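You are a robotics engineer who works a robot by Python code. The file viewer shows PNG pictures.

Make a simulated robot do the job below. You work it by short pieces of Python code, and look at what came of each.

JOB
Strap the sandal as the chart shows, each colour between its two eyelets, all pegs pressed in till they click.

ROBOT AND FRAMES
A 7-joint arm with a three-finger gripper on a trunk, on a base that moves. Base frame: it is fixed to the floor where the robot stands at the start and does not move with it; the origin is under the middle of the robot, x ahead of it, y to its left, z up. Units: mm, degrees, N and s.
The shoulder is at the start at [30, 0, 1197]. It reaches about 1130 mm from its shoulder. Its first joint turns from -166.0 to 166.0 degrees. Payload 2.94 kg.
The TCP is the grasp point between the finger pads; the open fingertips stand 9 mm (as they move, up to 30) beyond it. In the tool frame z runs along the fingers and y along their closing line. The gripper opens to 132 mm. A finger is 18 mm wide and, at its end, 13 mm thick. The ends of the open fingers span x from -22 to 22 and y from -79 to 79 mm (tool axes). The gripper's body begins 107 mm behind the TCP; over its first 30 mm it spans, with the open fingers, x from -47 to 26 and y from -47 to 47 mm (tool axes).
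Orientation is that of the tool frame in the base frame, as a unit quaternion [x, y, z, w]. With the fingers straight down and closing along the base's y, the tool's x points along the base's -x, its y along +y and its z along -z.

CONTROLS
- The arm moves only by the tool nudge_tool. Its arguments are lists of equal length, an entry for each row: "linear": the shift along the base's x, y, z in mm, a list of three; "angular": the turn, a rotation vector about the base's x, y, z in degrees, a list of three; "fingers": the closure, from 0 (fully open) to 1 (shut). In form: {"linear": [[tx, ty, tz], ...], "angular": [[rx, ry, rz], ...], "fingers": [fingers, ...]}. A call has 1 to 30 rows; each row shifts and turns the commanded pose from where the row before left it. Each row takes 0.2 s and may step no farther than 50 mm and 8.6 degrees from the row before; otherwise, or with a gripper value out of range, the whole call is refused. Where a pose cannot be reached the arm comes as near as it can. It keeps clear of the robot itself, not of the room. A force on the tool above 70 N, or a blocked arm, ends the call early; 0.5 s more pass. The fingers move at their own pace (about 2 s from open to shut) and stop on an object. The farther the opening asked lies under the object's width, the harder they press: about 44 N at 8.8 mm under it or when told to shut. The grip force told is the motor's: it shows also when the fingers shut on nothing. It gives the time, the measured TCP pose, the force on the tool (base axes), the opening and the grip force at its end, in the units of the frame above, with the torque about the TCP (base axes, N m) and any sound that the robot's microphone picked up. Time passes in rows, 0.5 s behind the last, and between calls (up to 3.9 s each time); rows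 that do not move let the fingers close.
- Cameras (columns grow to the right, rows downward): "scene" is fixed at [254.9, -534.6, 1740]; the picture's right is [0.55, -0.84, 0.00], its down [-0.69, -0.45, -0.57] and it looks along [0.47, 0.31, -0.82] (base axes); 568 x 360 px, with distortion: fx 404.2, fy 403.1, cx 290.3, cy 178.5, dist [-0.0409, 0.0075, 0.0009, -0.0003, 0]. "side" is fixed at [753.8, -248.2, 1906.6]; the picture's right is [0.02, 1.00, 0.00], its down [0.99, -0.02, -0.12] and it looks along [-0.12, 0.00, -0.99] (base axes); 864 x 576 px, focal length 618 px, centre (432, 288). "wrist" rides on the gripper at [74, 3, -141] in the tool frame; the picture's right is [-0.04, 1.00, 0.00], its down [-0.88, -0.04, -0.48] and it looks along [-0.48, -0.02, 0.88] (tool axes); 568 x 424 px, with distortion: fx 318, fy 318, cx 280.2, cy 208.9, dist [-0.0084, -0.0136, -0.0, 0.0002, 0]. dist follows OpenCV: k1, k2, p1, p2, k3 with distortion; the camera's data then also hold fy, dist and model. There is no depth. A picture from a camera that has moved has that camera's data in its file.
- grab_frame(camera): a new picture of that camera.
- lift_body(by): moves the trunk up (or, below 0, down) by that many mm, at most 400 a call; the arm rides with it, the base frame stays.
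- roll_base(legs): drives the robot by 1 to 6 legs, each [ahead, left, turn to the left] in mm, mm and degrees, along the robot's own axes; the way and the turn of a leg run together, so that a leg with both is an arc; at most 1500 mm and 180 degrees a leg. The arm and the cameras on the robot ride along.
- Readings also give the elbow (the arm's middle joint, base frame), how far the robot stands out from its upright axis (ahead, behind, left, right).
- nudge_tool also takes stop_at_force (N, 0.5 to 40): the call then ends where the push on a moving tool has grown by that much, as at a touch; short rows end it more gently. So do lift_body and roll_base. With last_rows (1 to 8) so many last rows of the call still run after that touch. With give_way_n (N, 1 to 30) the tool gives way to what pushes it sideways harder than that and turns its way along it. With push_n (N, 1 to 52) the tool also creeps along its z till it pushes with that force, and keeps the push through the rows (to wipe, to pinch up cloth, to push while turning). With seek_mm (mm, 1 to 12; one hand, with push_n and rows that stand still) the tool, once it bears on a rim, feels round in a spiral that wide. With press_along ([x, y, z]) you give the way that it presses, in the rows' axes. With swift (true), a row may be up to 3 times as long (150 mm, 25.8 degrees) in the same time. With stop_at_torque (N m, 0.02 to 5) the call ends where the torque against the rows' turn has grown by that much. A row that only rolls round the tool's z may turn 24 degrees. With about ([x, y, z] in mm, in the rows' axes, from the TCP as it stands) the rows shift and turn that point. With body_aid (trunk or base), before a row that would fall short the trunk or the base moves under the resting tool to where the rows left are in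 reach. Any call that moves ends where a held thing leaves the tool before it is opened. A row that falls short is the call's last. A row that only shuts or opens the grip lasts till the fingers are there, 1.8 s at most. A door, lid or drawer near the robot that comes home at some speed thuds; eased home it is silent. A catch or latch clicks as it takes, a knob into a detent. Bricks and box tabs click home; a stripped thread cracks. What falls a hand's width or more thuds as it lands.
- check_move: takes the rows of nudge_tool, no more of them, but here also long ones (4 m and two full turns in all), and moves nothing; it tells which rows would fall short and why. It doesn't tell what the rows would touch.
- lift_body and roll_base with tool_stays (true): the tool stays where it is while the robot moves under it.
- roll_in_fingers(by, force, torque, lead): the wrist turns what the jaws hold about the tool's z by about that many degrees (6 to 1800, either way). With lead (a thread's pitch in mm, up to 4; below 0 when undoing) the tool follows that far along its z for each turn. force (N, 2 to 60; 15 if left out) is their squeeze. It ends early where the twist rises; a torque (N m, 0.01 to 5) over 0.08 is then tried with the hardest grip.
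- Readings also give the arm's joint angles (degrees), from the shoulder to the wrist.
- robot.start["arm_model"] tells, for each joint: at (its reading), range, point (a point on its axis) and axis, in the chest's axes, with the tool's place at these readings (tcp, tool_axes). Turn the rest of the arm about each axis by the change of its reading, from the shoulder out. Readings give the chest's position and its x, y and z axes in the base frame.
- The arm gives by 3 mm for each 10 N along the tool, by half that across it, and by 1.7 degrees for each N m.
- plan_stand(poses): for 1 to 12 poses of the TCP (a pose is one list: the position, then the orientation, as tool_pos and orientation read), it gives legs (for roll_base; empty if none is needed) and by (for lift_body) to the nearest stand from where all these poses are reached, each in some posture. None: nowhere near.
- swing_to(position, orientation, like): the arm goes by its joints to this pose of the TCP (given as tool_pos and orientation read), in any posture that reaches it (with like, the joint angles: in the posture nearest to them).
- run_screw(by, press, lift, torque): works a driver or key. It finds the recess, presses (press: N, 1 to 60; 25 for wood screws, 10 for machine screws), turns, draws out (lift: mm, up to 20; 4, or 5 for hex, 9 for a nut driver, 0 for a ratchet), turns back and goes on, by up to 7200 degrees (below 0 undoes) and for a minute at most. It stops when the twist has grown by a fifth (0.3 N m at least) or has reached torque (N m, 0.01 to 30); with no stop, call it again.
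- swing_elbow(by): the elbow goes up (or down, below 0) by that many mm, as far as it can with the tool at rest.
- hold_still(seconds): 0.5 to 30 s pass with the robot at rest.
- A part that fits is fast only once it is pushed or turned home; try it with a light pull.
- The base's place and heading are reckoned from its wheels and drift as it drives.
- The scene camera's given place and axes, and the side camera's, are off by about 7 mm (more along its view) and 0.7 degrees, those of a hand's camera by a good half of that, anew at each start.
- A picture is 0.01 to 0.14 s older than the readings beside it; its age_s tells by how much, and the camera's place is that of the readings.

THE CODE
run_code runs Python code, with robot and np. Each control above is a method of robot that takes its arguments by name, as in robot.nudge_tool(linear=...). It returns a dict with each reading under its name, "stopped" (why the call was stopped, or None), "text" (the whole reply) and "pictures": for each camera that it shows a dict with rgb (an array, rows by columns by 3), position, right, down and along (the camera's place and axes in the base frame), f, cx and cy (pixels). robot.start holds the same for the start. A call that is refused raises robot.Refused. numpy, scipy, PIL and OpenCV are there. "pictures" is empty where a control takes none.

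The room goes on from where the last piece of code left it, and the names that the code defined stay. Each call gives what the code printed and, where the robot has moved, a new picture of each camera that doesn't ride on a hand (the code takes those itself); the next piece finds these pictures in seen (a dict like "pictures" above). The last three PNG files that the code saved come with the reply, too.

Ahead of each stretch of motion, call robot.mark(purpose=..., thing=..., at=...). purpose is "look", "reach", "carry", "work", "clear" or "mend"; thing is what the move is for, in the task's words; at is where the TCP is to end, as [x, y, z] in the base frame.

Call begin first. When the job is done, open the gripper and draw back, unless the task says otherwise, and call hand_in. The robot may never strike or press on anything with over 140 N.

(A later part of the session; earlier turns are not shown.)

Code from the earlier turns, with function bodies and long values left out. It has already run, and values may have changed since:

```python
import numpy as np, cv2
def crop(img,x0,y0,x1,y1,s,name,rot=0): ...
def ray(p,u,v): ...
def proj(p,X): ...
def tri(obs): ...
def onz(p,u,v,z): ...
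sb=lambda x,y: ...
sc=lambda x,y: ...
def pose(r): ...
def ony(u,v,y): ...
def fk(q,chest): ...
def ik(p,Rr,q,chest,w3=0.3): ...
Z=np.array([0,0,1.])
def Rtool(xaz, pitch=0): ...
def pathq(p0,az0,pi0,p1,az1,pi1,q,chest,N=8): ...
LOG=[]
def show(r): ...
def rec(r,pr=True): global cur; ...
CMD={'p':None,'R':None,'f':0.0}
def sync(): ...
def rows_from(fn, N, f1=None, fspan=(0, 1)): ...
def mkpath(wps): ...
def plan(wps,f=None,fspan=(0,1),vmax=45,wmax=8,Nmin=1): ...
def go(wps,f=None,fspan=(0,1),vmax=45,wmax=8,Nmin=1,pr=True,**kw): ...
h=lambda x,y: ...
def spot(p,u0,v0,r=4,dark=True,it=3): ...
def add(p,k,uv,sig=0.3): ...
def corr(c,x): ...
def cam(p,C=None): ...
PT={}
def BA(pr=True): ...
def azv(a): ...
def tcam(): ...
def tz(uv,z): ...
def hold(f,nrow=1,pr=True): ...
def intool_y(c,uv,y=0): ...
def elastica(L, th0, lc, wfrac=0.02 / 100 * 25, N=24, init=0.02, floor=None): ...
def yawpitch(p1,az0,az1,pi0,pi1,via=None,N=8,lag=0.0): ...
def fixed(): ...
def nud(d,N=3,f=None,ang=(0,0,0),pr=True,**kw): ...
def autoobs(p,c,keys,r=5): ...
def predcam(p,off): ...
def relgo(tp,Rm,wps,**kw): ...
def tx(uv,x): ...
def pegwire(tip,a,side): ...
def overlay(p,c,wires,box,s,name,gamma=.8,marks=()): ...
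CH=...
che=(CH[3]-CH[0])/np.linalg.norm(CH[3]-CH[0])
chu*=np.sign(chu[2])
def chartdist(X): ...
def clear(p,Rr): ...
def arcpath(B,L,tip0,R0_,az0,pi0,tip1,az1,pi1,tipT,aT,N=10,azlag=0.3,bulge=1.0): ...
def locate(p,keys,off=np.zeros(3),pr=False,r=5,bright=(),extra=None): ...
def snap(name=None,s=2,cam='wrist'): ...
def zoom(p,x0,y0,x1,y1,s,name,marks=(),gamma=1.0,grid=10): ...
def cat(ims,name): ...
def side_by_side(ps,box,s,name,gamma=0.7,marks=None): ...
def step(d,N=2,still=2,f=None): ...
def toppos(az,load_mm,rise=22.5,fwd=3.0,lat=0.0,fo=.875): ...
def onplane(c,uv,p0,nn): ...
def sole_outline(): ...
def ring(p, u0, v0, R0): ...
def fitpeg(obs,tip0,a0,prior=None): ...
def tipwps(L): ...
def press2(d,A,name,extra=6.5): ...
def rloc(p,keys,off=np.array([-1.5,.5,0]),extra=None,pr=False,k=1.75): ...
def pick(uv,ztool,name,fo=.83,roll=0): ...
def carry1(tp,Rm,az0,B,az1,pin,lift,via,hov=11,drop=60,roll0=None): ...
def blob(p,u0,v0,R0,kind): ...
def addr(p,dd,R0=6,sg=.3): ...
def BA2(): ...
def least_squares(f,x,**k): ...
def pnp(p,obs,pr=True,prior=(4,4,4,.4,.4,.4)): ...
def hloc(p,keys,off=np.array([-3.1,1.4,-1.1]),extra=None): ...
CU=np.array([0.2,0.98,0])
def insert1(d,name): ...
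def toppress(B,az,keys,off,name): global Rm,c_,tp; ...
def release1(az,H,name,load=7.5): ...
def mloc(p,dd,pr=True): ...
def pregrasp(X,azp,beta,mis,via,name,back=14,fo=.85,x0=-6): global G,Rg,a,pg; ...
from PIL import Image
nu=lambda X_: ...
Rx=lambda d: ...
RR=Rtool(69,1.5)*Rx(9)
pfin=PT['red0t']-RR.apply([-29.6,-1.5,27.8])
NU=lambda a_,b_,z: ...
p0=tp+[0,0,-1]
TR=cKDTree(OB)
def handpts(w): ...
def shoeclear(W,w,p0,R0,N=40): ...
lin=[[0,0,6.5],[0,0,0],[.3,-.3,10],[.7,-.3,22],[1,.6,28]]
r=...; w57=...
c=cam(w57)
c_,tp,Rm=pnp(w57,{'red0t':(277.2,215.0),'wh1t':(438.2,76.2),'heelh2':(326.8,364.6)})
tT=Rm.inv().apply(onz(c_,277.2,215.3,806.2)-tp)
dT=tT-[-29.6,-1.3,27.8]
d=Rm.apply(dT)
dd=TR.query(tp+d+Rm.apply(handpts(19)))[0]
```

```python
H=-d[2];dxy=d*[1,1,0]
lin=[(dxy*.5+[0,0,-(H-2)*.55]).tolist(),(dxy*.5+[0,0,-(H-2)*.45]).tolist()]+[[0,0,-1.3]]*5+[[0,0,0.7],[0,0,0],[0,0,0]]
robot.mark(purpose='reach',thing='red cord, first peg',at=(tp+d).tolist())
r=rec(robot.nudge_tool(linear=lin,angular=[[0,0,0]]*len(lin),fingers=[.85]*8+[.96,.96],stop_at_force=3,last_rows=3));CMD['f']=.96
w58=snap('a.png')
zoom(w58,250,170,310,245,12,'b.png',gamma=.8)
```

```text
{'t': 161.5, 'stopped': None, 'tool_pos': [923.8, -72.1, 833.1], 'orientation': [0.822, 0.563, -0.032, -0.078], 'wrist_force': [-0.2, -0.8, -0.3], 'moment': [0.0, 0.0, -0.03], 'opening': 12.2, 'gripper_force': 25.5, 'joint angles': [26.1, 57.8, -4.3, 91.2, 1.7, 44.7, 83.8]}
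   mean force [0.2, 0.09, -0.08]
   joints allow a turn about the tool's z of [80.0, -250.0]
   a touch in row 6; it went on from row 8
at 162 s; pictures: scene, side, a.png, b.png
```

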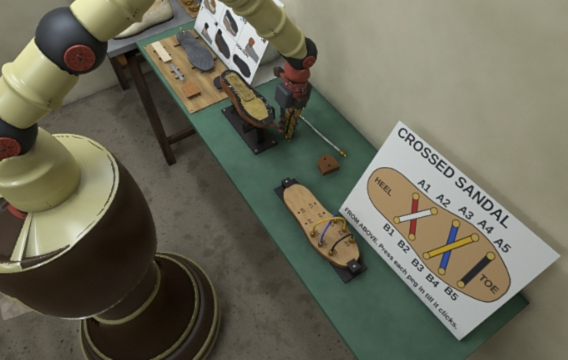

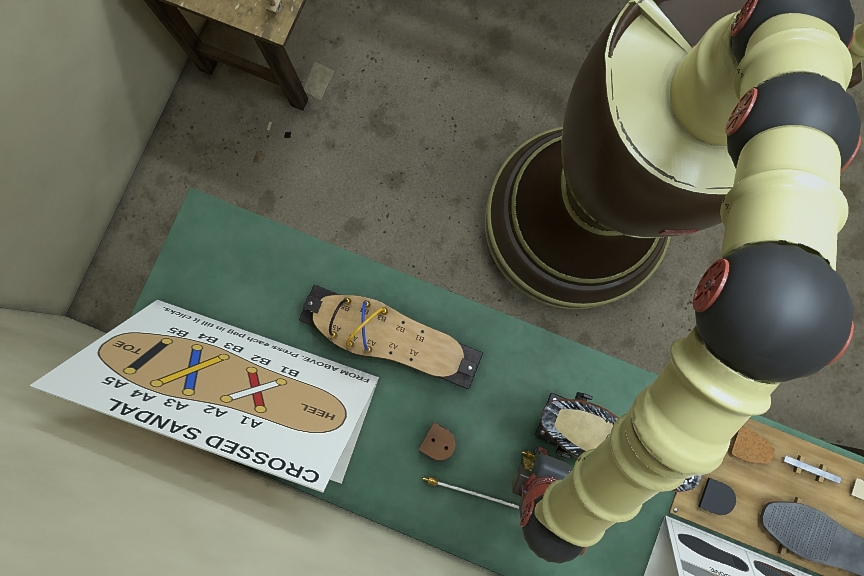

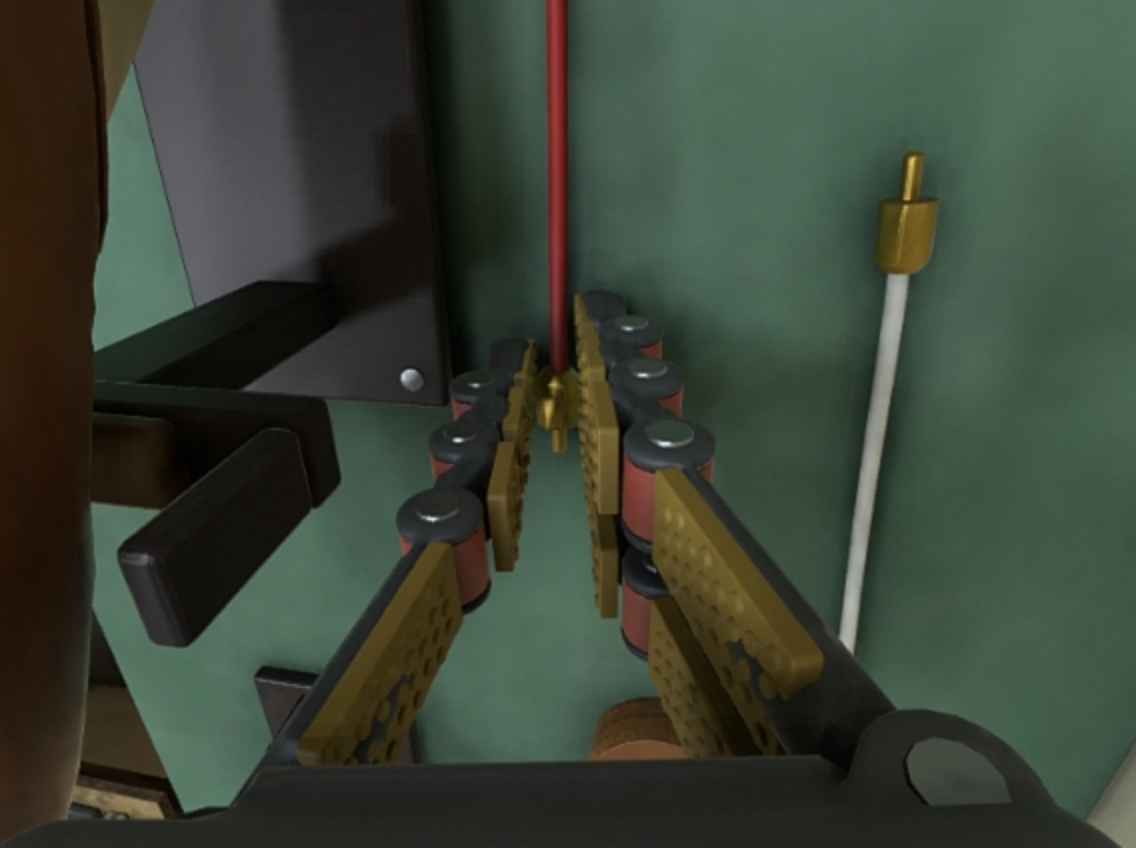

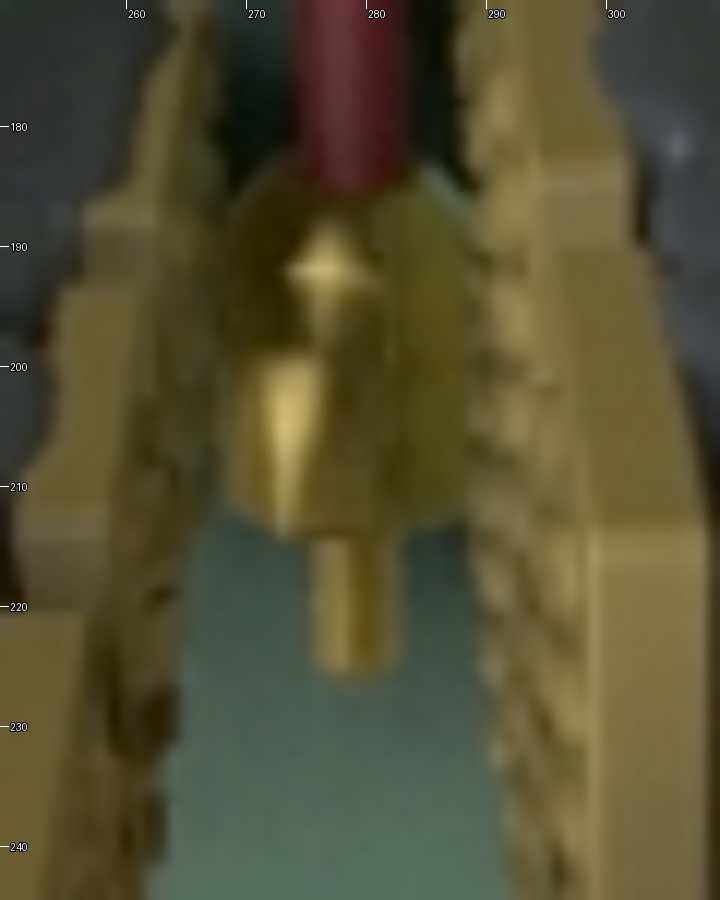

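```python
tp=tp+d*[1,1,0]+[0,0,-16.9];print(nu(tp))
pin=tz((279.2,226.0),27.4);print('pin',pin, 'earlier',tz((279.2,229.5),24.7))
azB=-7
W=carry1(tp,Rm,69,'B2',azB,pin,[NU(896,264,875),NU(903,240,928)],[NU(885,160,966),NU(800,55,972)],roll0=9)
print([nu(w_[0]).round().tolist() for w_ in W]);print([clear(*w_) for w_ in W][::3])
print(shoeclear(W,12,tp,Rm))
CMD['p']=tp.copy();CMD['R']=Rm
rw=plan(W,.96,vmax=38,wmax=6.5);print(len(rw['linear']));print(robot.check_move(**rw)['text'])
Rg=W[-1][1];print('B3 in tool',Rg.inv().apply(PT['B3']-W[-1][0]))
```

```text
[887.1 267.2 833.8]
pin [-28.37714506  -0.57839494  27.4       ] earlier [-29.2324125   -0.59964521  24.7       ]
[[894.0, 267.0, 859.0], [896.0, 264.0, 875.0], [897.0, 262.0, 884.0], [900.0, 252.0, 910.0], [904.0, 239.0, 929.0], [903.0, 220.0, 944.0], [898.0, 194.0, 956.0], [889.0, 169.0, 964.0], [885.0, 160.0, 966.0], [879.0, 148.0, 967.0], [865.0, 128.0, 969.0], [848.0, 107.0, 970.0], [830.0, 87.0, 971.0], [812.0, 68.0, 972.0], [800.0, 55.0, 972.0], [794.0, 48.0, 972.0], [774.0, 25.0, 968.0], [752.0, 2.0, 961.0], [732.0, -19.0, 952.0], [720.0, -32.0, 940.0], [717.0, -35.0, 931.0], [717.0, -35.0, 926.0], [717.0, -35.0, 902.0], [717.0, -35.0, 871.0]]
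[(np.float64(253.0), np.float64(826.0)), (np.float64(238.0), np.float64(877.0)), (np.float64(147.0), np.float64(920.0)), (np.float64(107.0), np.float64(929.0)), (np.float64(133.0), np.float64(934.0)), (np.float64(122.0), np.float64(937.0)), (np.float64(135.0), np.float64(924.0)), (np.float64(136.0), np.float64(871.0))]
[12, 13, 14, 16, 21, 30, 39, 44, 48, 51, 55, 60, 66, 72, 77, 82, 88, 94, 101, 109, 118, 127, 137, 146, 157, 168, 179, 191, 203, 213, 223, 231, 238, 243, 245, 246, 246, 246, 246, 247]
29
every row is in reach
B3 in tool [-39.38549097  33.27275065  11.95198227]
at 162 s; pictures: scene, side
```

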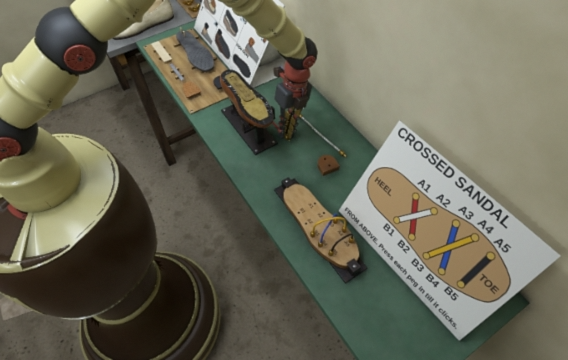

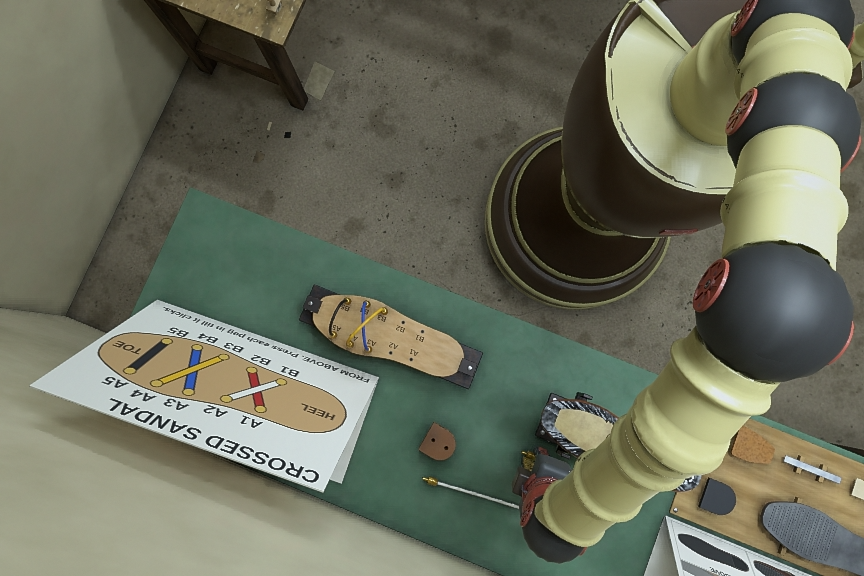

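```python
robot.mark(purpose='carry',thing='red cord, first peg to B2',at=W[-1][0].tolist())
r=relgo(tp,Rm,W,f=.96,vmax=38,wmax=6.5)
w59=snap('a.png')
```

```text
{'t': 168.1, 'stopped': None, 'tool_pos': [655.0, -293.2, 869.6], 'orientation': [0.706, -0.043, 0.706, 0.044], 'wrist_force': [1.1, 0.4, -0.2], 'moment': [0.01, -0.02, 0.03], 'opening': 12.2, 'gripper_force': 24.7, 'joint angles': [86.1, 65.4, 14.2, 102.9, 100.9, 90.6, -2.8]}
   joints allow a turn about the tool's z of [170.0, -170.0]
  rows 29 err [-0.1 -0.  -1.4] [-0.08  0.   -0.05]
at 168 s; pictures: scene, side, a.png
```

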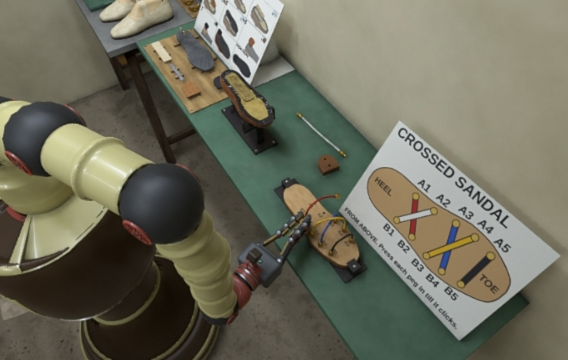

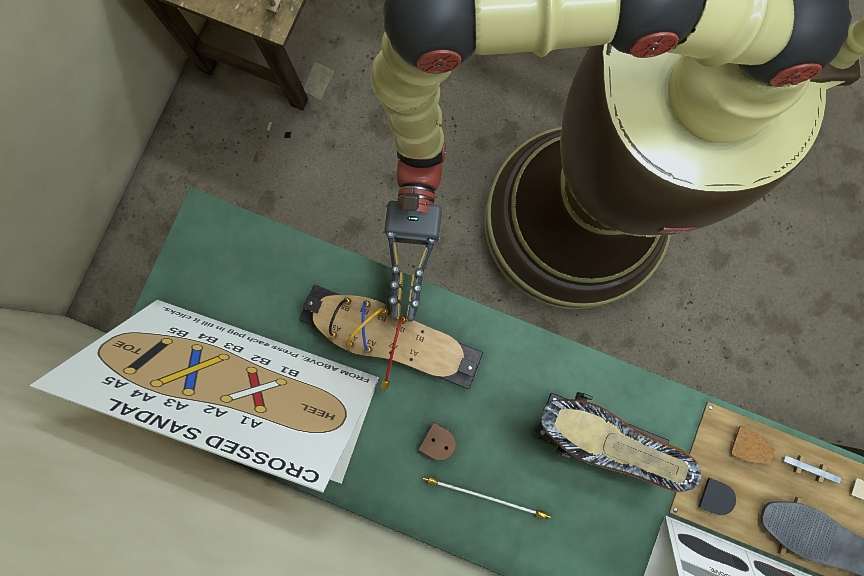

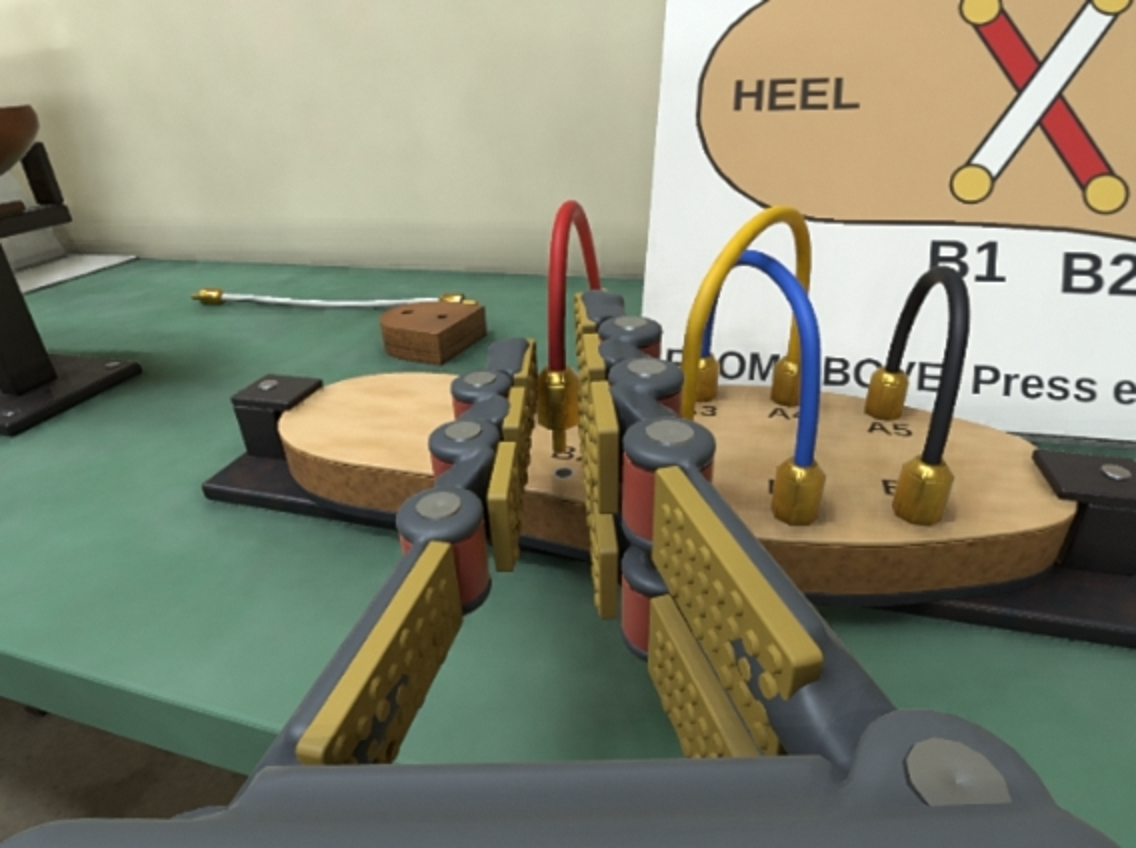

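```python
c_,tp,Rm=hloc(w59,['B2'],off=np.array([-3,1.4,-1.1]),extra={'bT':np.array(h(1115,472)),'bH':np.array(h(268,385))})
print(tp,(c_['position']-cam(w59)['position']).round(1))
d=PT['B2']-(tp+Rm.apply(pin));print('d',d,'B2 in tool',Rm.inv().apply(PT['B2']-tp))
zoom(w59,255,180,305,250,12,'a.png',proj(c_,[PT['B2'],PT['B2']+[0,0,-d[2]],tp+Rm.apply(pin)]),.7)
```

```text
pnp [-1.99  1.54 -0.87 -0.11  0.11 -0.19] sd [0.4  0.41 0.6 ] res {'B2': 0.0, 'cB1': 0.1, 'cB2': 0.1, 'heelh1': 0.1, 'heelh2': 0.1, 'bT': 0.1, 'bH': 0.1}
[ 652.36652748 -291.68348117  869.36624851] [-2.   1.5 -0.9]
d [ 2.81775459 -1.24579389 -9.36732696] B2 in tool [-37.7461794    0.26320658  30.35828671]
at 168 s; pictures: a.png
```

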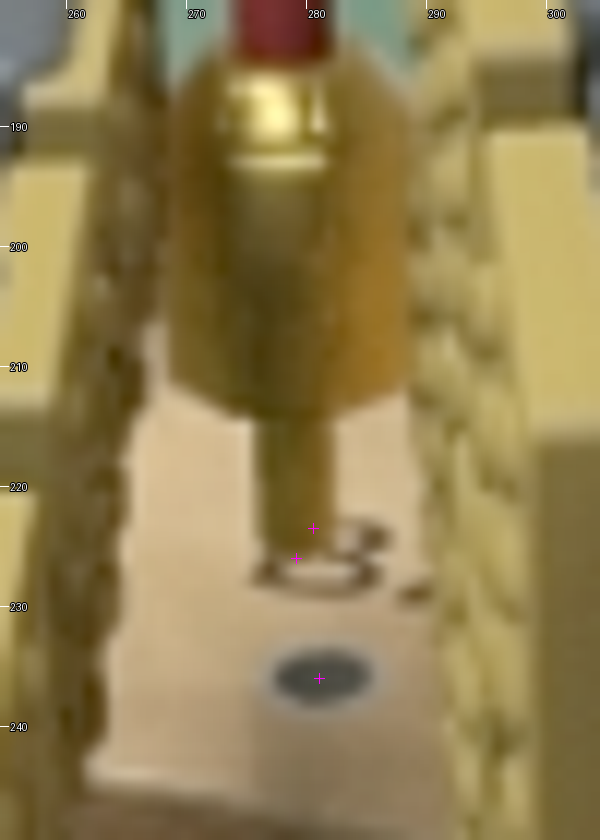

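```python
print(CU)
dxy=d*[1,1,0];H=-d[2]
lin=[(dxy*.6+[0,0,-(H-2)*.55]).tolist(),(dxy*.4+[0,0,-(H-2)*.45]).tolist(),[0,0,-2],[0,0,-2]]+[(np.array([0,0,-1.85])+0.25*CU).tolist()]*4+[[0,0,0]]
robot.mark(purpose='work',thing='red cord, peg into B2',at=(tp+d+[0,0,-6.3]).tolist())
r=rec(robot.nudge_tool(linear=lin,angular=[[0,0,0]]*len(lin),fingers=[.96]*len(lin),stop_at_force=13))
w60=snap()
c_,tp,Rm=hloc(w60,[],off=np.array([-2,1.5,-.9]))
print('B2 in tool',Rm.inv().apply(PT['B2']-tp))
zoom(w60,250,175,310,250,12,'a.png',proj(c_,[PT['B2']]),.7)
```

```text
[0.2  0.98 0.  ]
{'t': 170.4, 'stopped': None, 'tool_pos': [658.7, -293.0, 854.1], 'orientation': [0.703, -0.042, 0.709, 0.044], 'wrist_force': [-0.8, 0.8, 9.1], 'moment': [0.02, -0.12, 0.01], 'opening': 12.2, 'gripper_force': 24.9, 'joint angles': [85.6, 67.9, 14.3, 100.4, 101.3, 91.1, -2.9]}
   joints allow a turn about the tool's z of [170.0, -170.0]
pnp [-2.79  0.09 -1.62 -0.1   0.19  0.02] sd [0.9  2.29 2.08] res {'cB1': 0.0, 'heelh1': 0.2, 'heelh2': 0.2}
B2 in tool [-21.67402985  -1.54663054  26.11494669]
at 170 s; pictures: scene, side, a.png
```

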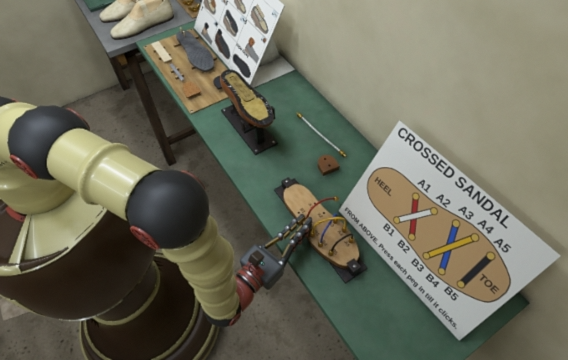

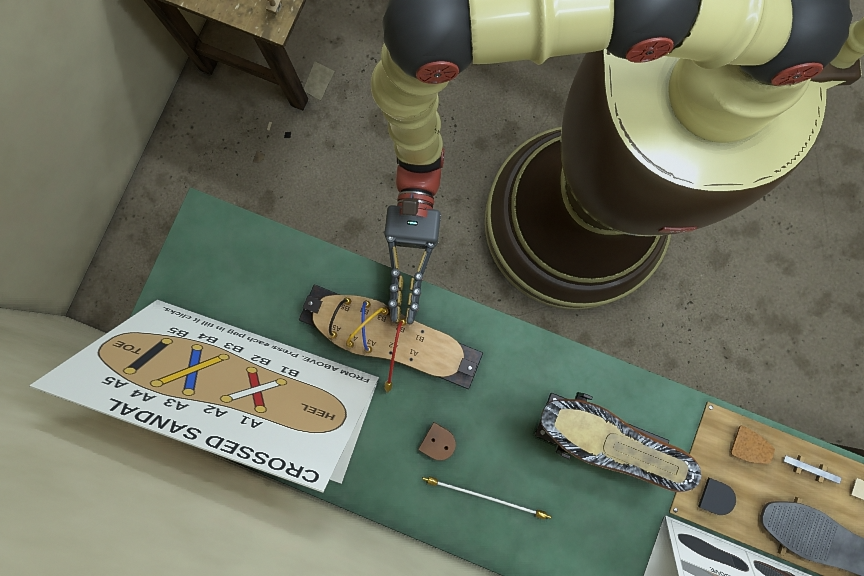

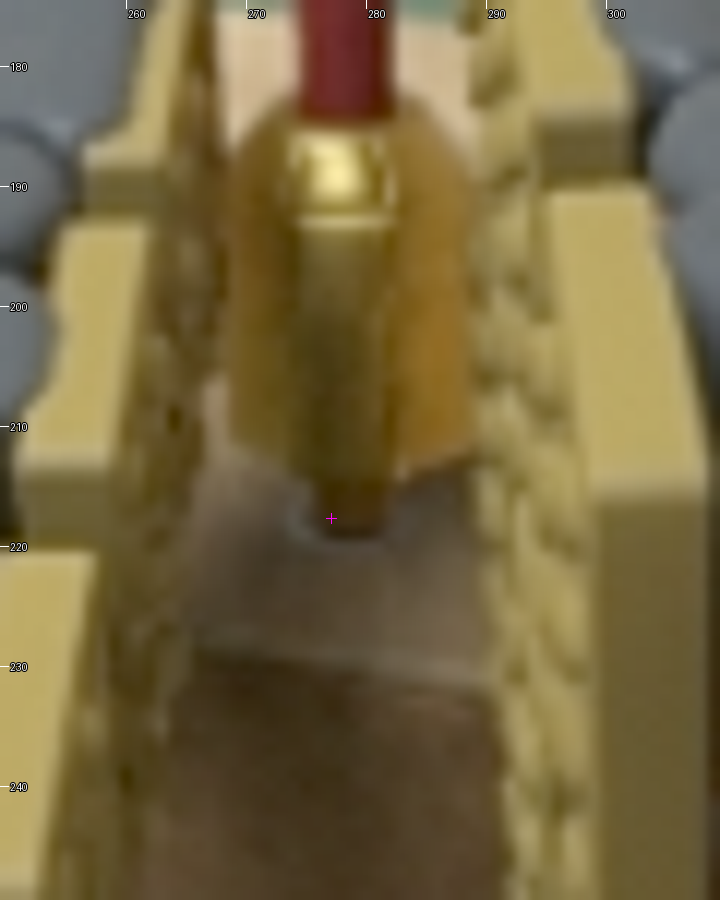

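```python
robot.mark(purpose='reach',thing='red cord, top of the peg in B2',at=(tp+5.7*azv(azB)+[0,0,22.5]).tolist())
toppos(azB,4.2,fwd=5.7,lat=-0.3)
w61=snap('a.png')
```

```text
{'t': 172.9, 'stopped': None, 'tool_pos': [664.9, -295.3, 877.1], 'orientation': [0.707, -0.042, 0.705, 0.045], 'wrist_force': [-0.6, 0.1, 0.5], 'moment': [-0.03, -0.02, -0.03], 'opening': 6.2, 'gripper_force': 0.1, 'joint angles': [84.9, 64.3, 14.5, 103.1, 102.1, 90.3, -2.3]}
   joints allow a turn about the tool's z of [170.0, -170.0]
at 173 s; pictures: scene, side, a.png
```

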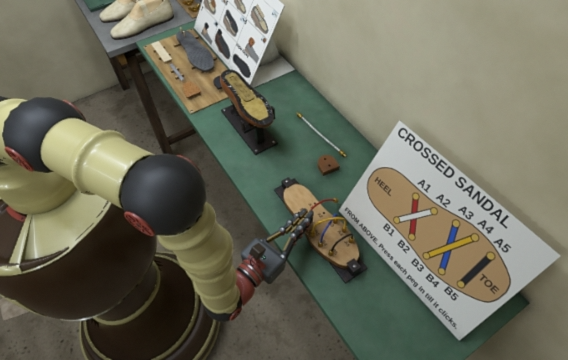

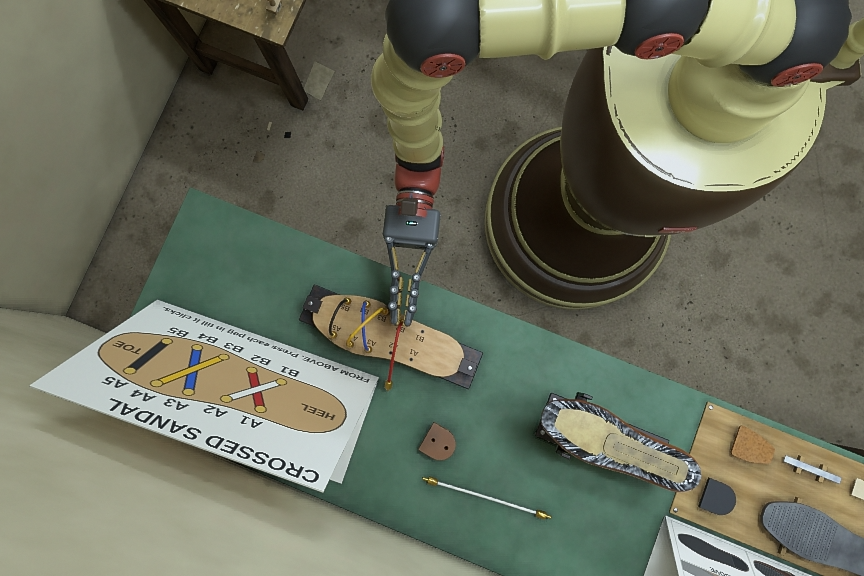

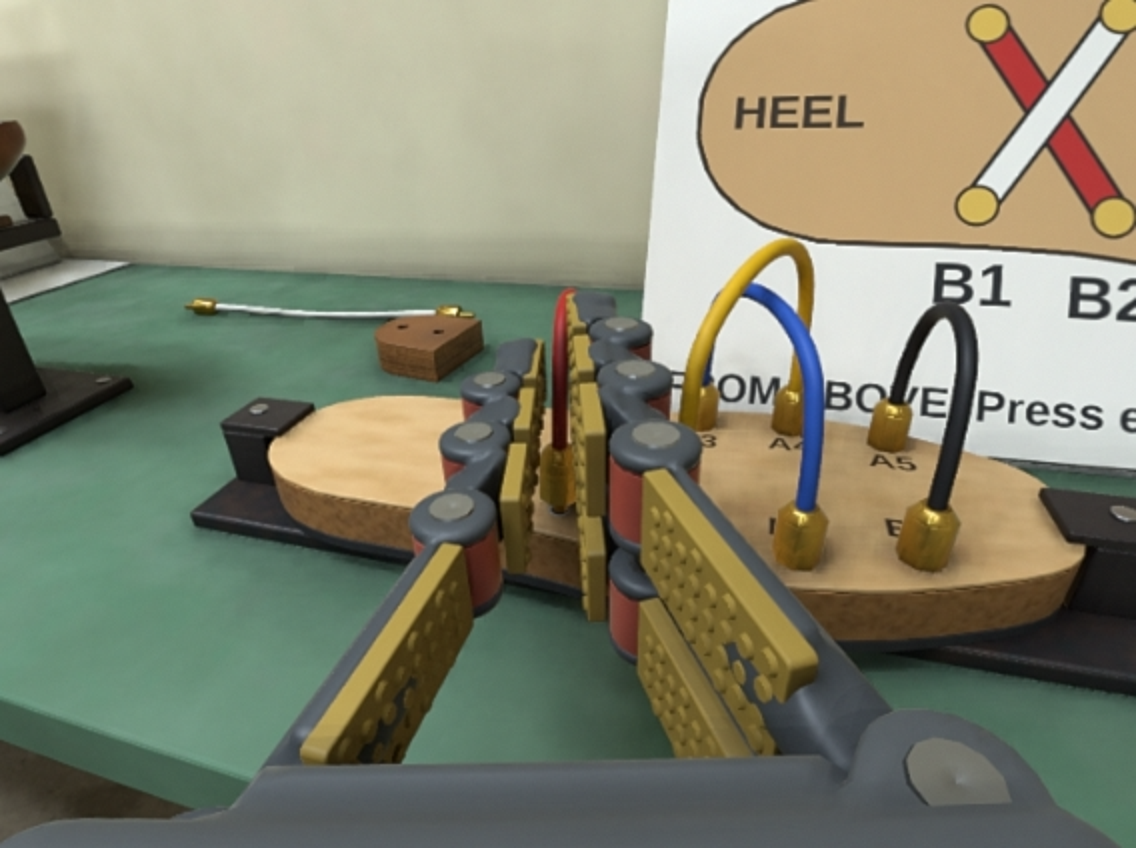

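```python
c_,tp,Rm=hloc(w61,[],off=np.array([-2,1.5,-.9]),extra={'bT':np.array(h(1122,514)),'bH':np.array(h(258,409.5))})
b=Rm.inv().apply(PT['B2']-tp);print('B2 in tool',b)
ims=[zoom(w61,255,195,305,270,10,None,proj(c_,[PT['B2']+[0,0,k] for k in(0,5,22)]),.7)]
if abs(b[1]+0.5)<1.8 and -48.5<b[0]<-44 and 19<b[2]<25.5:
    gap=-b[0]-44;sd_=azv(azB+90)*(0.3-b[1])*0.5
    lin=[(sd_+[0,0,-gap-1]).tolist()]+[(0.55*CU+[0,0,-4.2]).tolist()]*3+[[0,0,0]]*2
    robot.mark(purpose='work',thing='red cord, press peg home in B2',at=(tp+[0,0,-gap-5]).tolist())
    r=rec(robot.nudge_tool(linear=lin,angular=[[0,0,0]]*len(lin),fingers=[.955]*len(lin)))
    w62=snap();c_,tp,Rm=hloc(w62,[],off=np.array([-2,1.5,-.9]));print('B2 in tool',Rm.inv().apply(PT['B2']-tp))
    ims.append(zoom(w62,255,195,305,270,10,None,proj(c_,[PT['B2']+[0,0,17],PT['B2']-6*azv(azB)]),.7))
cat(ims,'b.png')
```

```text
pnp [-2.85 -1.   -1.1  -0.06  0.02 -0.05] sd [0.55 1.09 0.86] res {'cA1': 0.1, 'cB1': 0.2, 'cB2': 0.1, 'heelh1': 0.1, 'heelh2': 0.2, 'bT': 0.4, 'bH': 0.2}
B2 in tool [-44.90701459  -2.08220726  20.97605693]
{'t': 174.4, 'stopped': None, 'tool_pos': [662.9, -291.9, 869.6], 'orientation': [0.699, -0.039, 0.712, 0.048], 'wrist_force': [-1.8, 0.1, 24.1], 'moment': [-0.16, -0.43, -0.02], 'opening': 6.2, 'gripper_force': 0.1, 'joint angles': [84.9, 66.1, 14.7, 101.4, 102.1, 91.5, -2.8]}
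   mean force [-1.85, -0.67, 23.16]
   joints allow a turn about the tool's z of [170.0, -170.0]
   heard snap
pnp [-2.64 -0.34 -1.41 -0.14  0.18 -0.12] sd [0.93 1.8  2.05] res {'cB1': 0.1, 'cB2': 0.1, 'heelh1': 0.1, 'heelh2': 0.1}
B2 in tool [-38.0585136   -1.06279903  21.63860319]
at 175 s; pictures: scene, side, b.png
```

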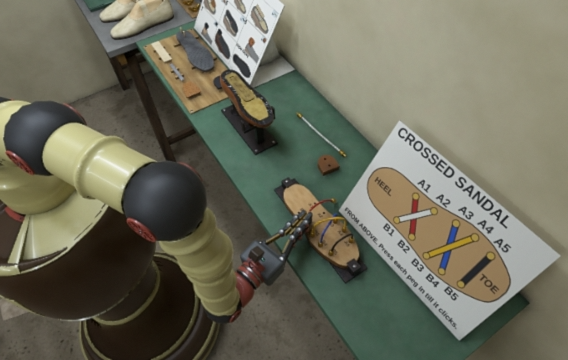

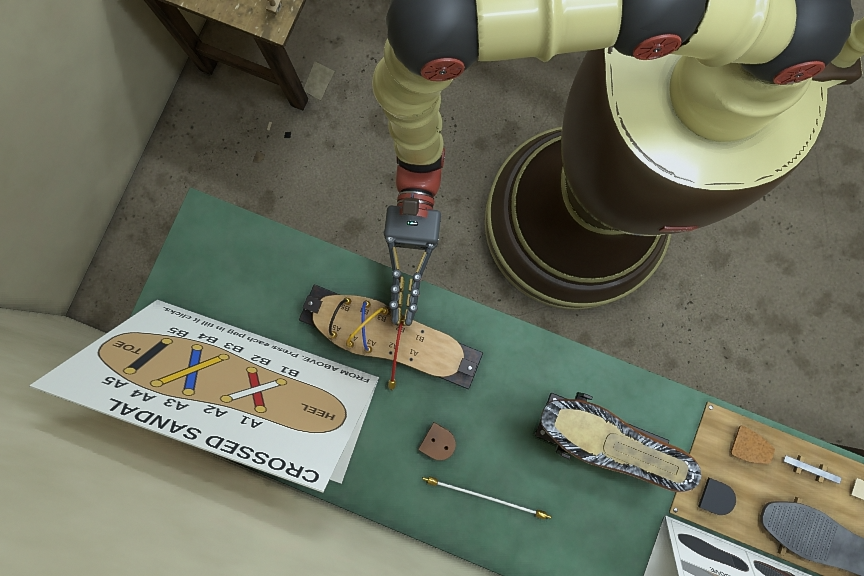

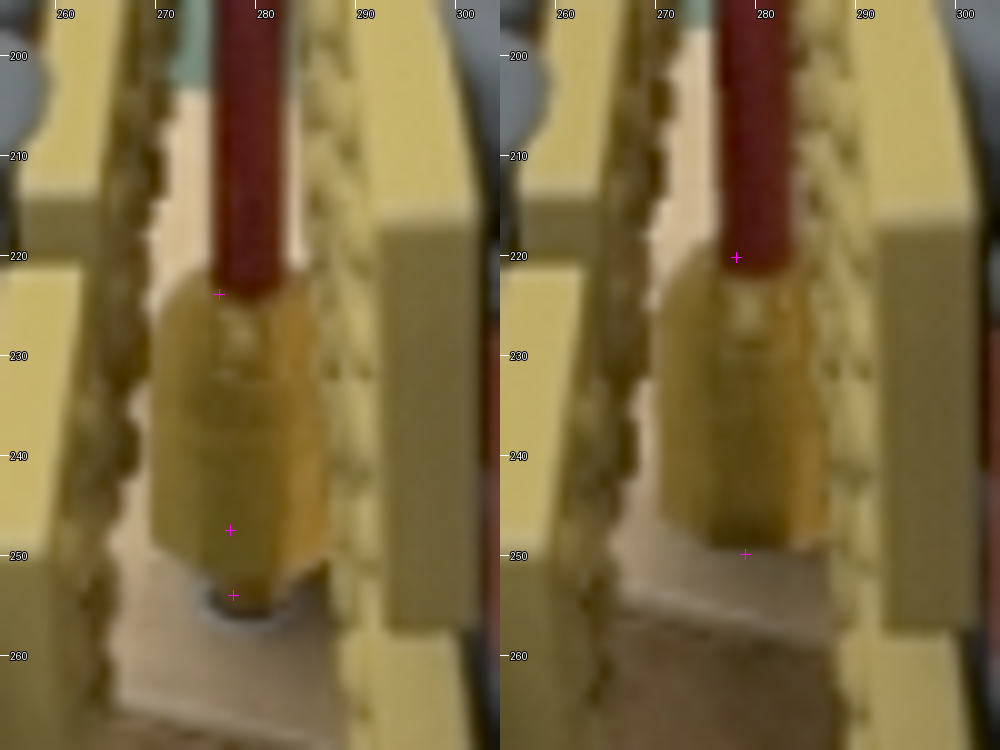

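```python
release1(azB,45,'red cord, second peg',load=9.3)
w63=snap('a.png');sd=snap(cam='side');sn=snap(cam='scene')
cat([zoom(sd,370,345,420,400,12,None,gamma=.8),zoom(sn,315,180,355,220,14,None,gamma=.7)],'b.png')
```

```text
{'t': 176.7, 'stopped': None, 'tool_pos': [670.0, -294.1, 917.8], 'orientation': [0.706, -0.044, 0.706, 0.045], 'wrist_force': [-0.3, -0.5, 0.3], 'moment': [0.02, 0.03, 0.02], 'opening': 23.9, 'gripper_force': 0.1, 'joint angles': [84.2, 58.9, 14.8, 106.7, 103.0, 90.2, -0.7]}
   joints allow a turn about the tool's z of [170.0, -170.0]
at 177 s; pictures: scene, side, a.png, b.png
```

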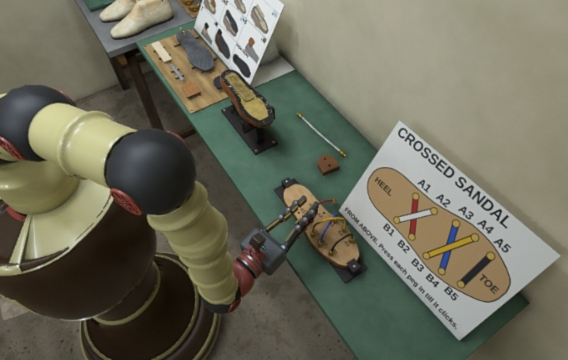

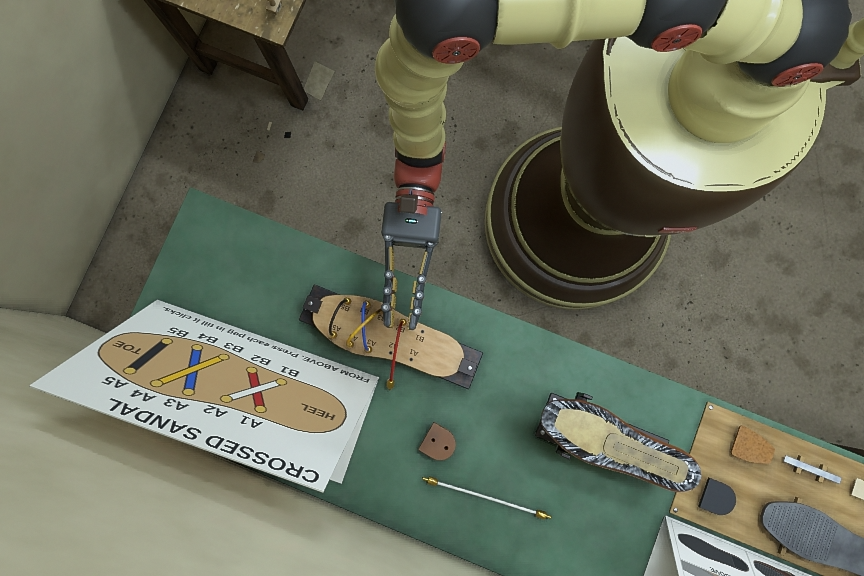

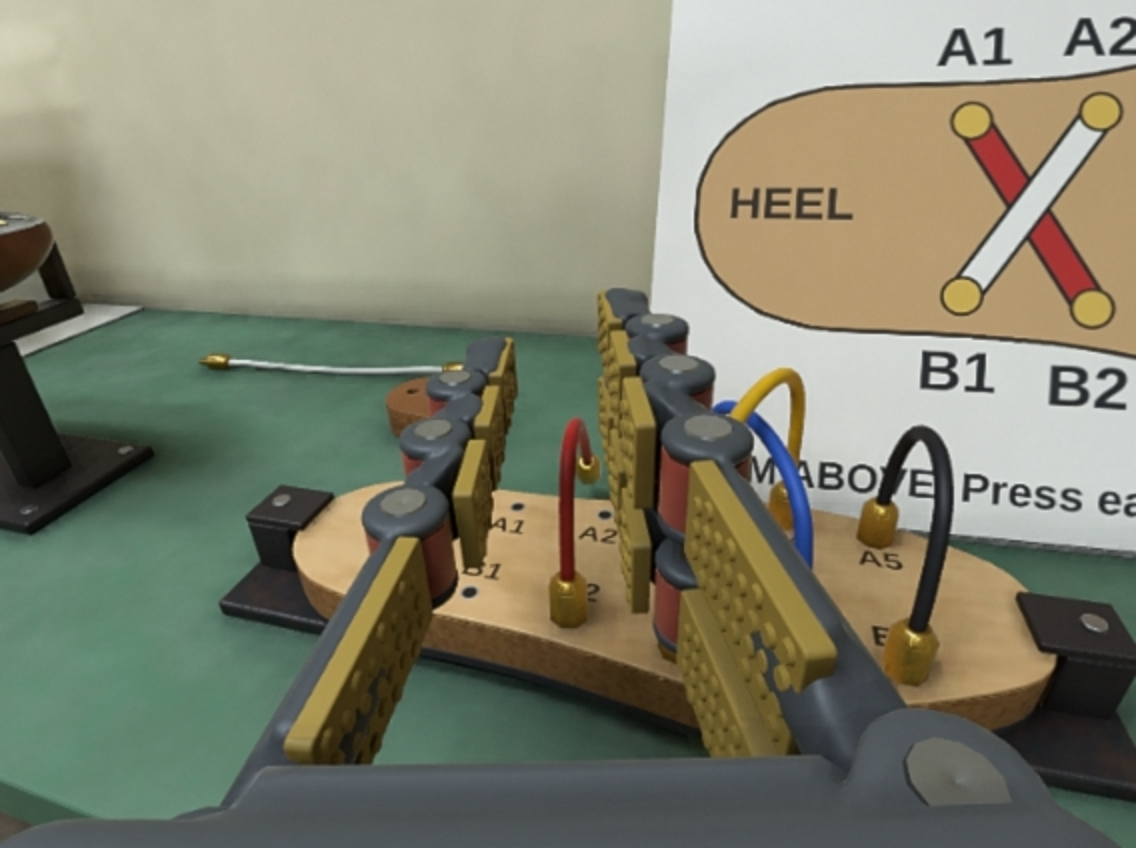

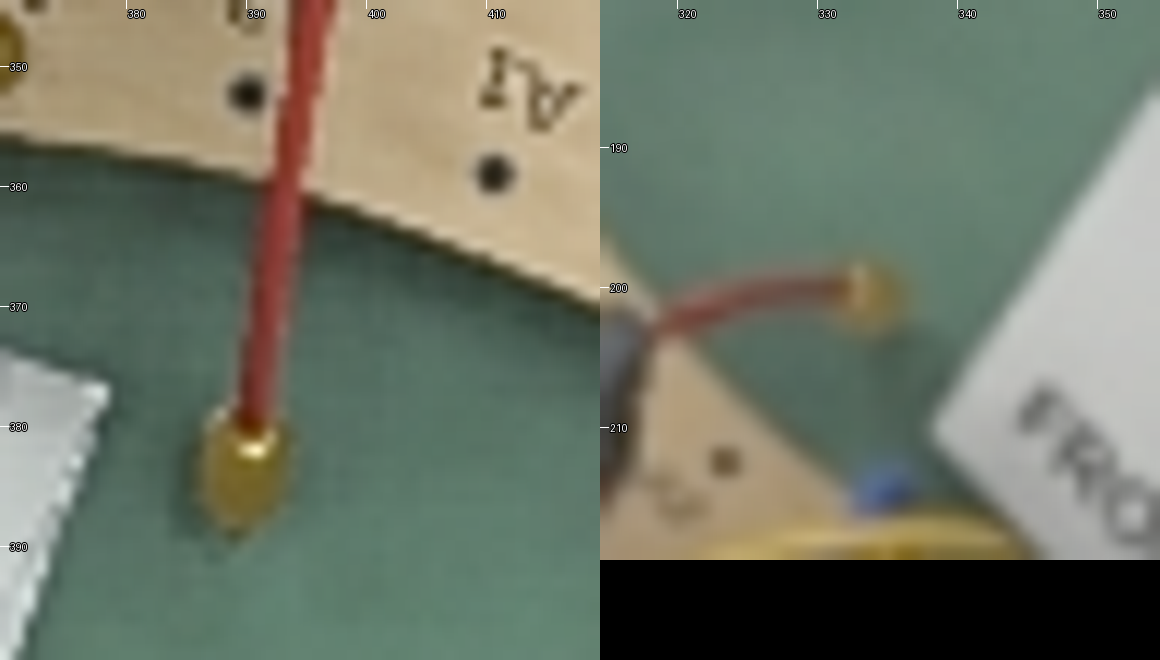

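```python
c_,tp,Rm=hloc(w63,['A1','A2','B1'],off=np.array([-2.8,0.5,-1.1]))
cs,cn=cam(sd),cam(sn)
print('check side',proj(cs,[PT['A1'],PT['A2']]).round(1),'scene',proj(cn,[PT['A2']]).round(1))
zoom(w63,275,205,310,250,16,'a.png',gamma=.7)
X,e=tri([(cs,389.9,383.4),(cn,333.8,200.7),(c_,293.6,234.3)]);print(X,e,nu(X),np.degrees(np.arctan2(*(X-PT['B2'])[1::-1])),np.linalg.norm((X-PT['B2'])[:2]))
```

```text
pnp [-1.55  0.2  -1.49  0.15  0.28 -0.37] sd [0.57 0.77 1.  ] res {'A1': 0.0, 'A2': 0.0, 'B1': 0.0, 'cA1': 0.1, 'cA2': 0.1, 'cB1': 0.0, 'cB2': 0.1, 'heelh2': 0.1}
check side [[410.7 359. ]
 [390.2 352.4]] scene [[323.5 212.5]]
[ 787.05259861 -320.04392187  819.70194559] [0.269436431434441, 0.13362583039940248, 0.14115231614301227] [849.7 -12.6 819.7] -12.96201352646294 107.38167402781589
at 177 s; pictures: a.png
```

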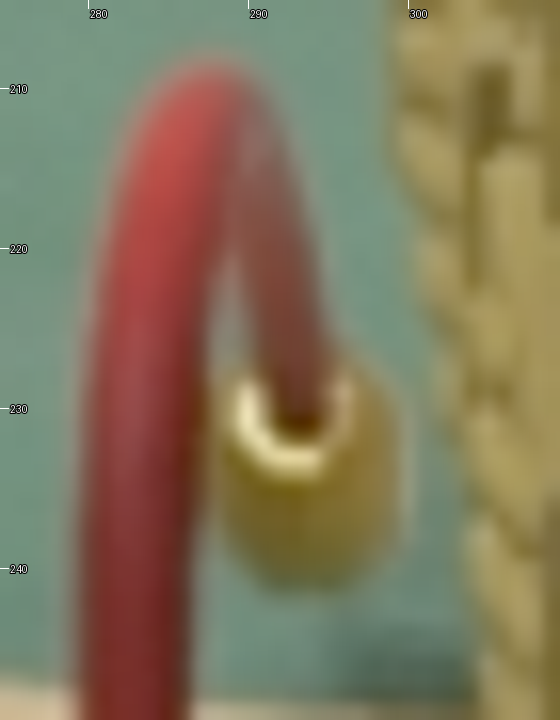

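```python
azp=-13.;a0=np.sin(np.radians(34))*azv(azp)-np.cos(np.radians(34))*Z
obsR=[(cs,28,np.array([390.5,380.5]),.5),(cs,18.3,np.array([389.9,383.4]),.5),(cs,0.8,np.array([389.0,388.8]),.5),(cn,18.3,np.array([333.8,200.7]),.5),(c_,18.3,np.array([293.7,234.2]),.5),(c_,28,np.array([293.2,230.0]),.7)]
tipE,aE=fitpeg(obsR,X+18.3*a0,a0,prior=(35,8,-13,2))
overlay(w63,c_,pegwire(tipE,aE,azv(77)),(275,205,310,250),16,'a.png');i1=Image.open('a.png').copy()
overlay(sd,cs,pegwire(tipE,aE,azv(77)),(378,368,404,396),24,'a.png');cat([i1,Image.open('a.png').copy()],'a.png')
beta=np.degrees(np.arccos(-aE[2]))
for mis in(0,4,8):
    Rg=Rtool(azp,beta-mis);G=tipE-20.8*aE;pf=G-Rg.apply([-6,0,26])
    tips=pf+Rg.apply([[x,y,30] for x,y in((9,-23),(-9,-23),(22,10),(22,23),(-22,10),(-22,23))])
    hubs=pf+Rg.apply([[x,y,z] for x,y,z in((-24,29,-5),(24,29,-5),(-24,29,-30),(24,29,-30),(-11,-29,-5))])
    print(mis,'tips chart',chartdist(tips).round(),[nu(t).round().tolist() for t in tips]);print('  hubs',chartdist(hubs).round(),[nu(t).round().tolist() for t in hubs],clear(pf,Rg))
print(nu(CH[0]),che,chu)
```

```text
tip [ 797.2 -322.6  804.8] beta 34.4 az -13.6 sd [0.7 0.5 0.9] [2.4 1.8] res [-0.2 -0.1  0.2  0.1  0.6 -0.   0.2 -0.   0.2 -0.2  0.1  0.2 -0.1 -0.3]
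0 tips chart [49. 48. 17.  4. 18. 11.] [[860.0, 12.0, 827.0], [845.0, 10.0, 817.0], [875.0, -19.0, 834.0], [877.0, -32.0, 834.0], [839.0, -24.0, 810.0], [841.0, -37.0, 810.0]]
  hubs [43. 22. 65. 45. 66.] [[820.0, -46.0, 837.0], [860.0, -40.0, 864.0], [806.0, -48.0, 858.0], [846.0, -42.0, 885.0], [823.0, 13.0, 845.0]] (np.float64(5.0), np.float64(810.0))
4 tips chart [49. 48. 17.  4. 18. 12.] [[860.0, 12.0, 826.0], [844.0, 10.0, 817.0], [876.0, -19.0, 833.0], [878.0, -32.0, 833.0], [838.0, -24.0, 810.0], [840.0, -37.0, 810.0]]
  hubs [43. 20. 64. 41. 66.] [[822.0, -46.0, 840.0], [863.0, -40.0, 864.0], [809.0, -48.0, 861.0], [850.0, -42.0, 885.0], [824.0, 13.0, 846.0]] (np.float64(5.0), np.float64(810.0))
8 tips chart [49. 48. 17.  4. 19. 13.] [[860.0, 12.0, 825.0], [844.0, 10.0, 817.0], [876.0, -19.0, 831.0], [878.0, -32.0, 831.0], [837.0, -24.0, 811.0], [839.0, -37.0, 811.0]]
  hubs [43. 17. 64. 38. 66.] [[823.0, -46.0, 842.0], [866.0, -40.0, 863.0], [812.0, -47.0, 864.0], [854.0, -41.0, 885.0], [826.0, 13.0, 848.0]] (np.float64(5.0), np.float64(811.0))
[848.2 -36.7 800.3] [-0.34798891 -0.9374694   0.00740497] [ 0.4754258  -0.16965961  0.86323265]
at 177 s; pictures: a.png
```

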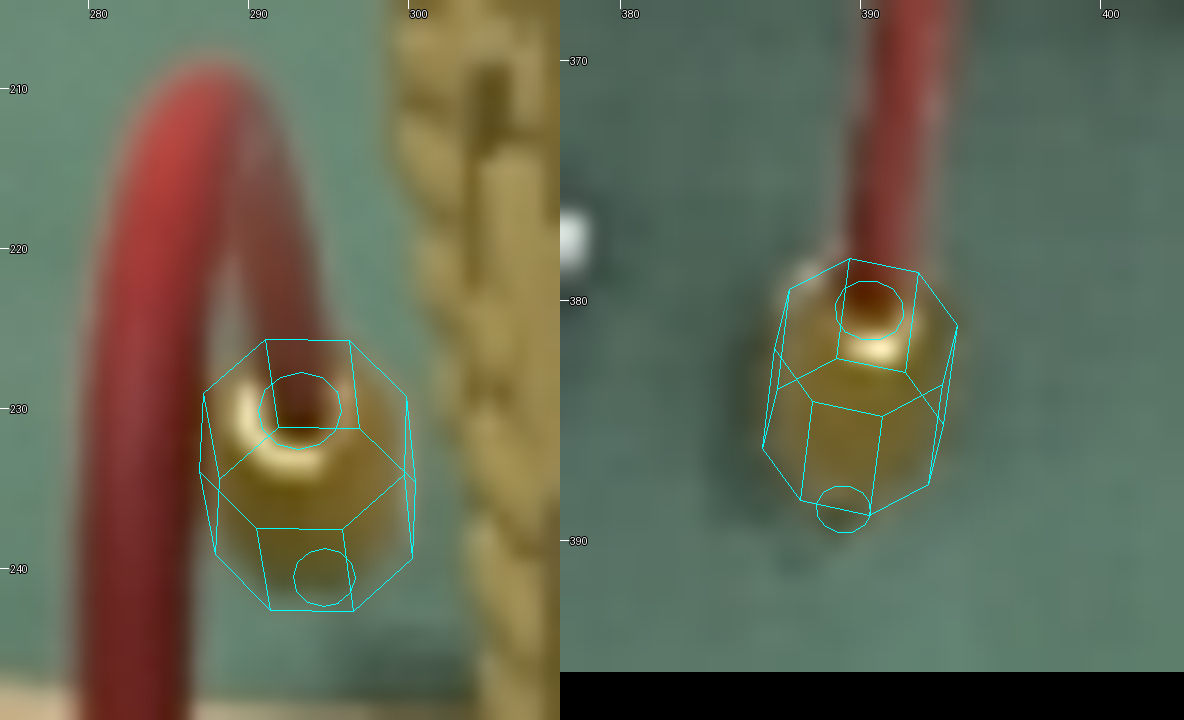

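```python
azp=-13.2;beta=34.4;mis=5
X=tipE-18.3*aE+1.0*azv(azp+90)
B2=PT['B2'];inpl=lambda s,z:np.r_[(B2+s*azv(azp))[:2],z]
via=[(inpl(28,917),Rtool(-11,70)),(inpl(65,895),Rtool(azp,45))]
a=np.sin(np.radians(beta))*azv(azp)-np.cos(np.radians(beta))*Z;G=X-2.5*a
Rg=Rtool(azp,beta-mis);pg=G-Rg.apply([-6,0,40]);print(tp,pg,(pg-B2)@azv(azp))
CMD['p']=tp.copy();CMD['R']=Rm
rw=plan(via+[(pg,Rg)],.855);t=robot.check_move(**rw)['text'];print(len(rw['linear']),t)
if t.startswith('every'):
    r=pregrasp(X,azp,beta,mis,via,'red cord, second peg',fo=.855)
    w64=snap('a.png')
```

```text
[ 667.45262991 -293.62278083  916.04402052] [ 771.93757153 -315.53866251  859.71299263] 91.63629633782648
10 every row is in reach
tips: chart [49. 49. 18.  5. 19. 13.] n [860. 844. 876. 878. 838. 840.] z [826. 817. 832. 832. 811. 811.] (np.float64(6.0), np.float64(811.0))
{'t': 179.4, 'stopped': None, 'tool_pos': [773.8, -316.8, 862.3], 'orientation': [0.961, -0.108, 0.253, 0.024], 'wrist_force': [-1.4, -0.5, 0.0], 'moment': [0.02, -0.03, -0.03], 'opening': 19.9, 'gripper_force': 0.0, 'joint angles': [59.5, 48.0, 0.5, 108.5, 85.2, 21.4, 52.5]}
   joints allow a turn about the tool's z of [120.0, -270.0]
  rows 10 err [ 1.9 -1.3  2.6] [ 0.47 -0.15  0.5 ]
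at 179 s; pictures: scene, side, a.png
```

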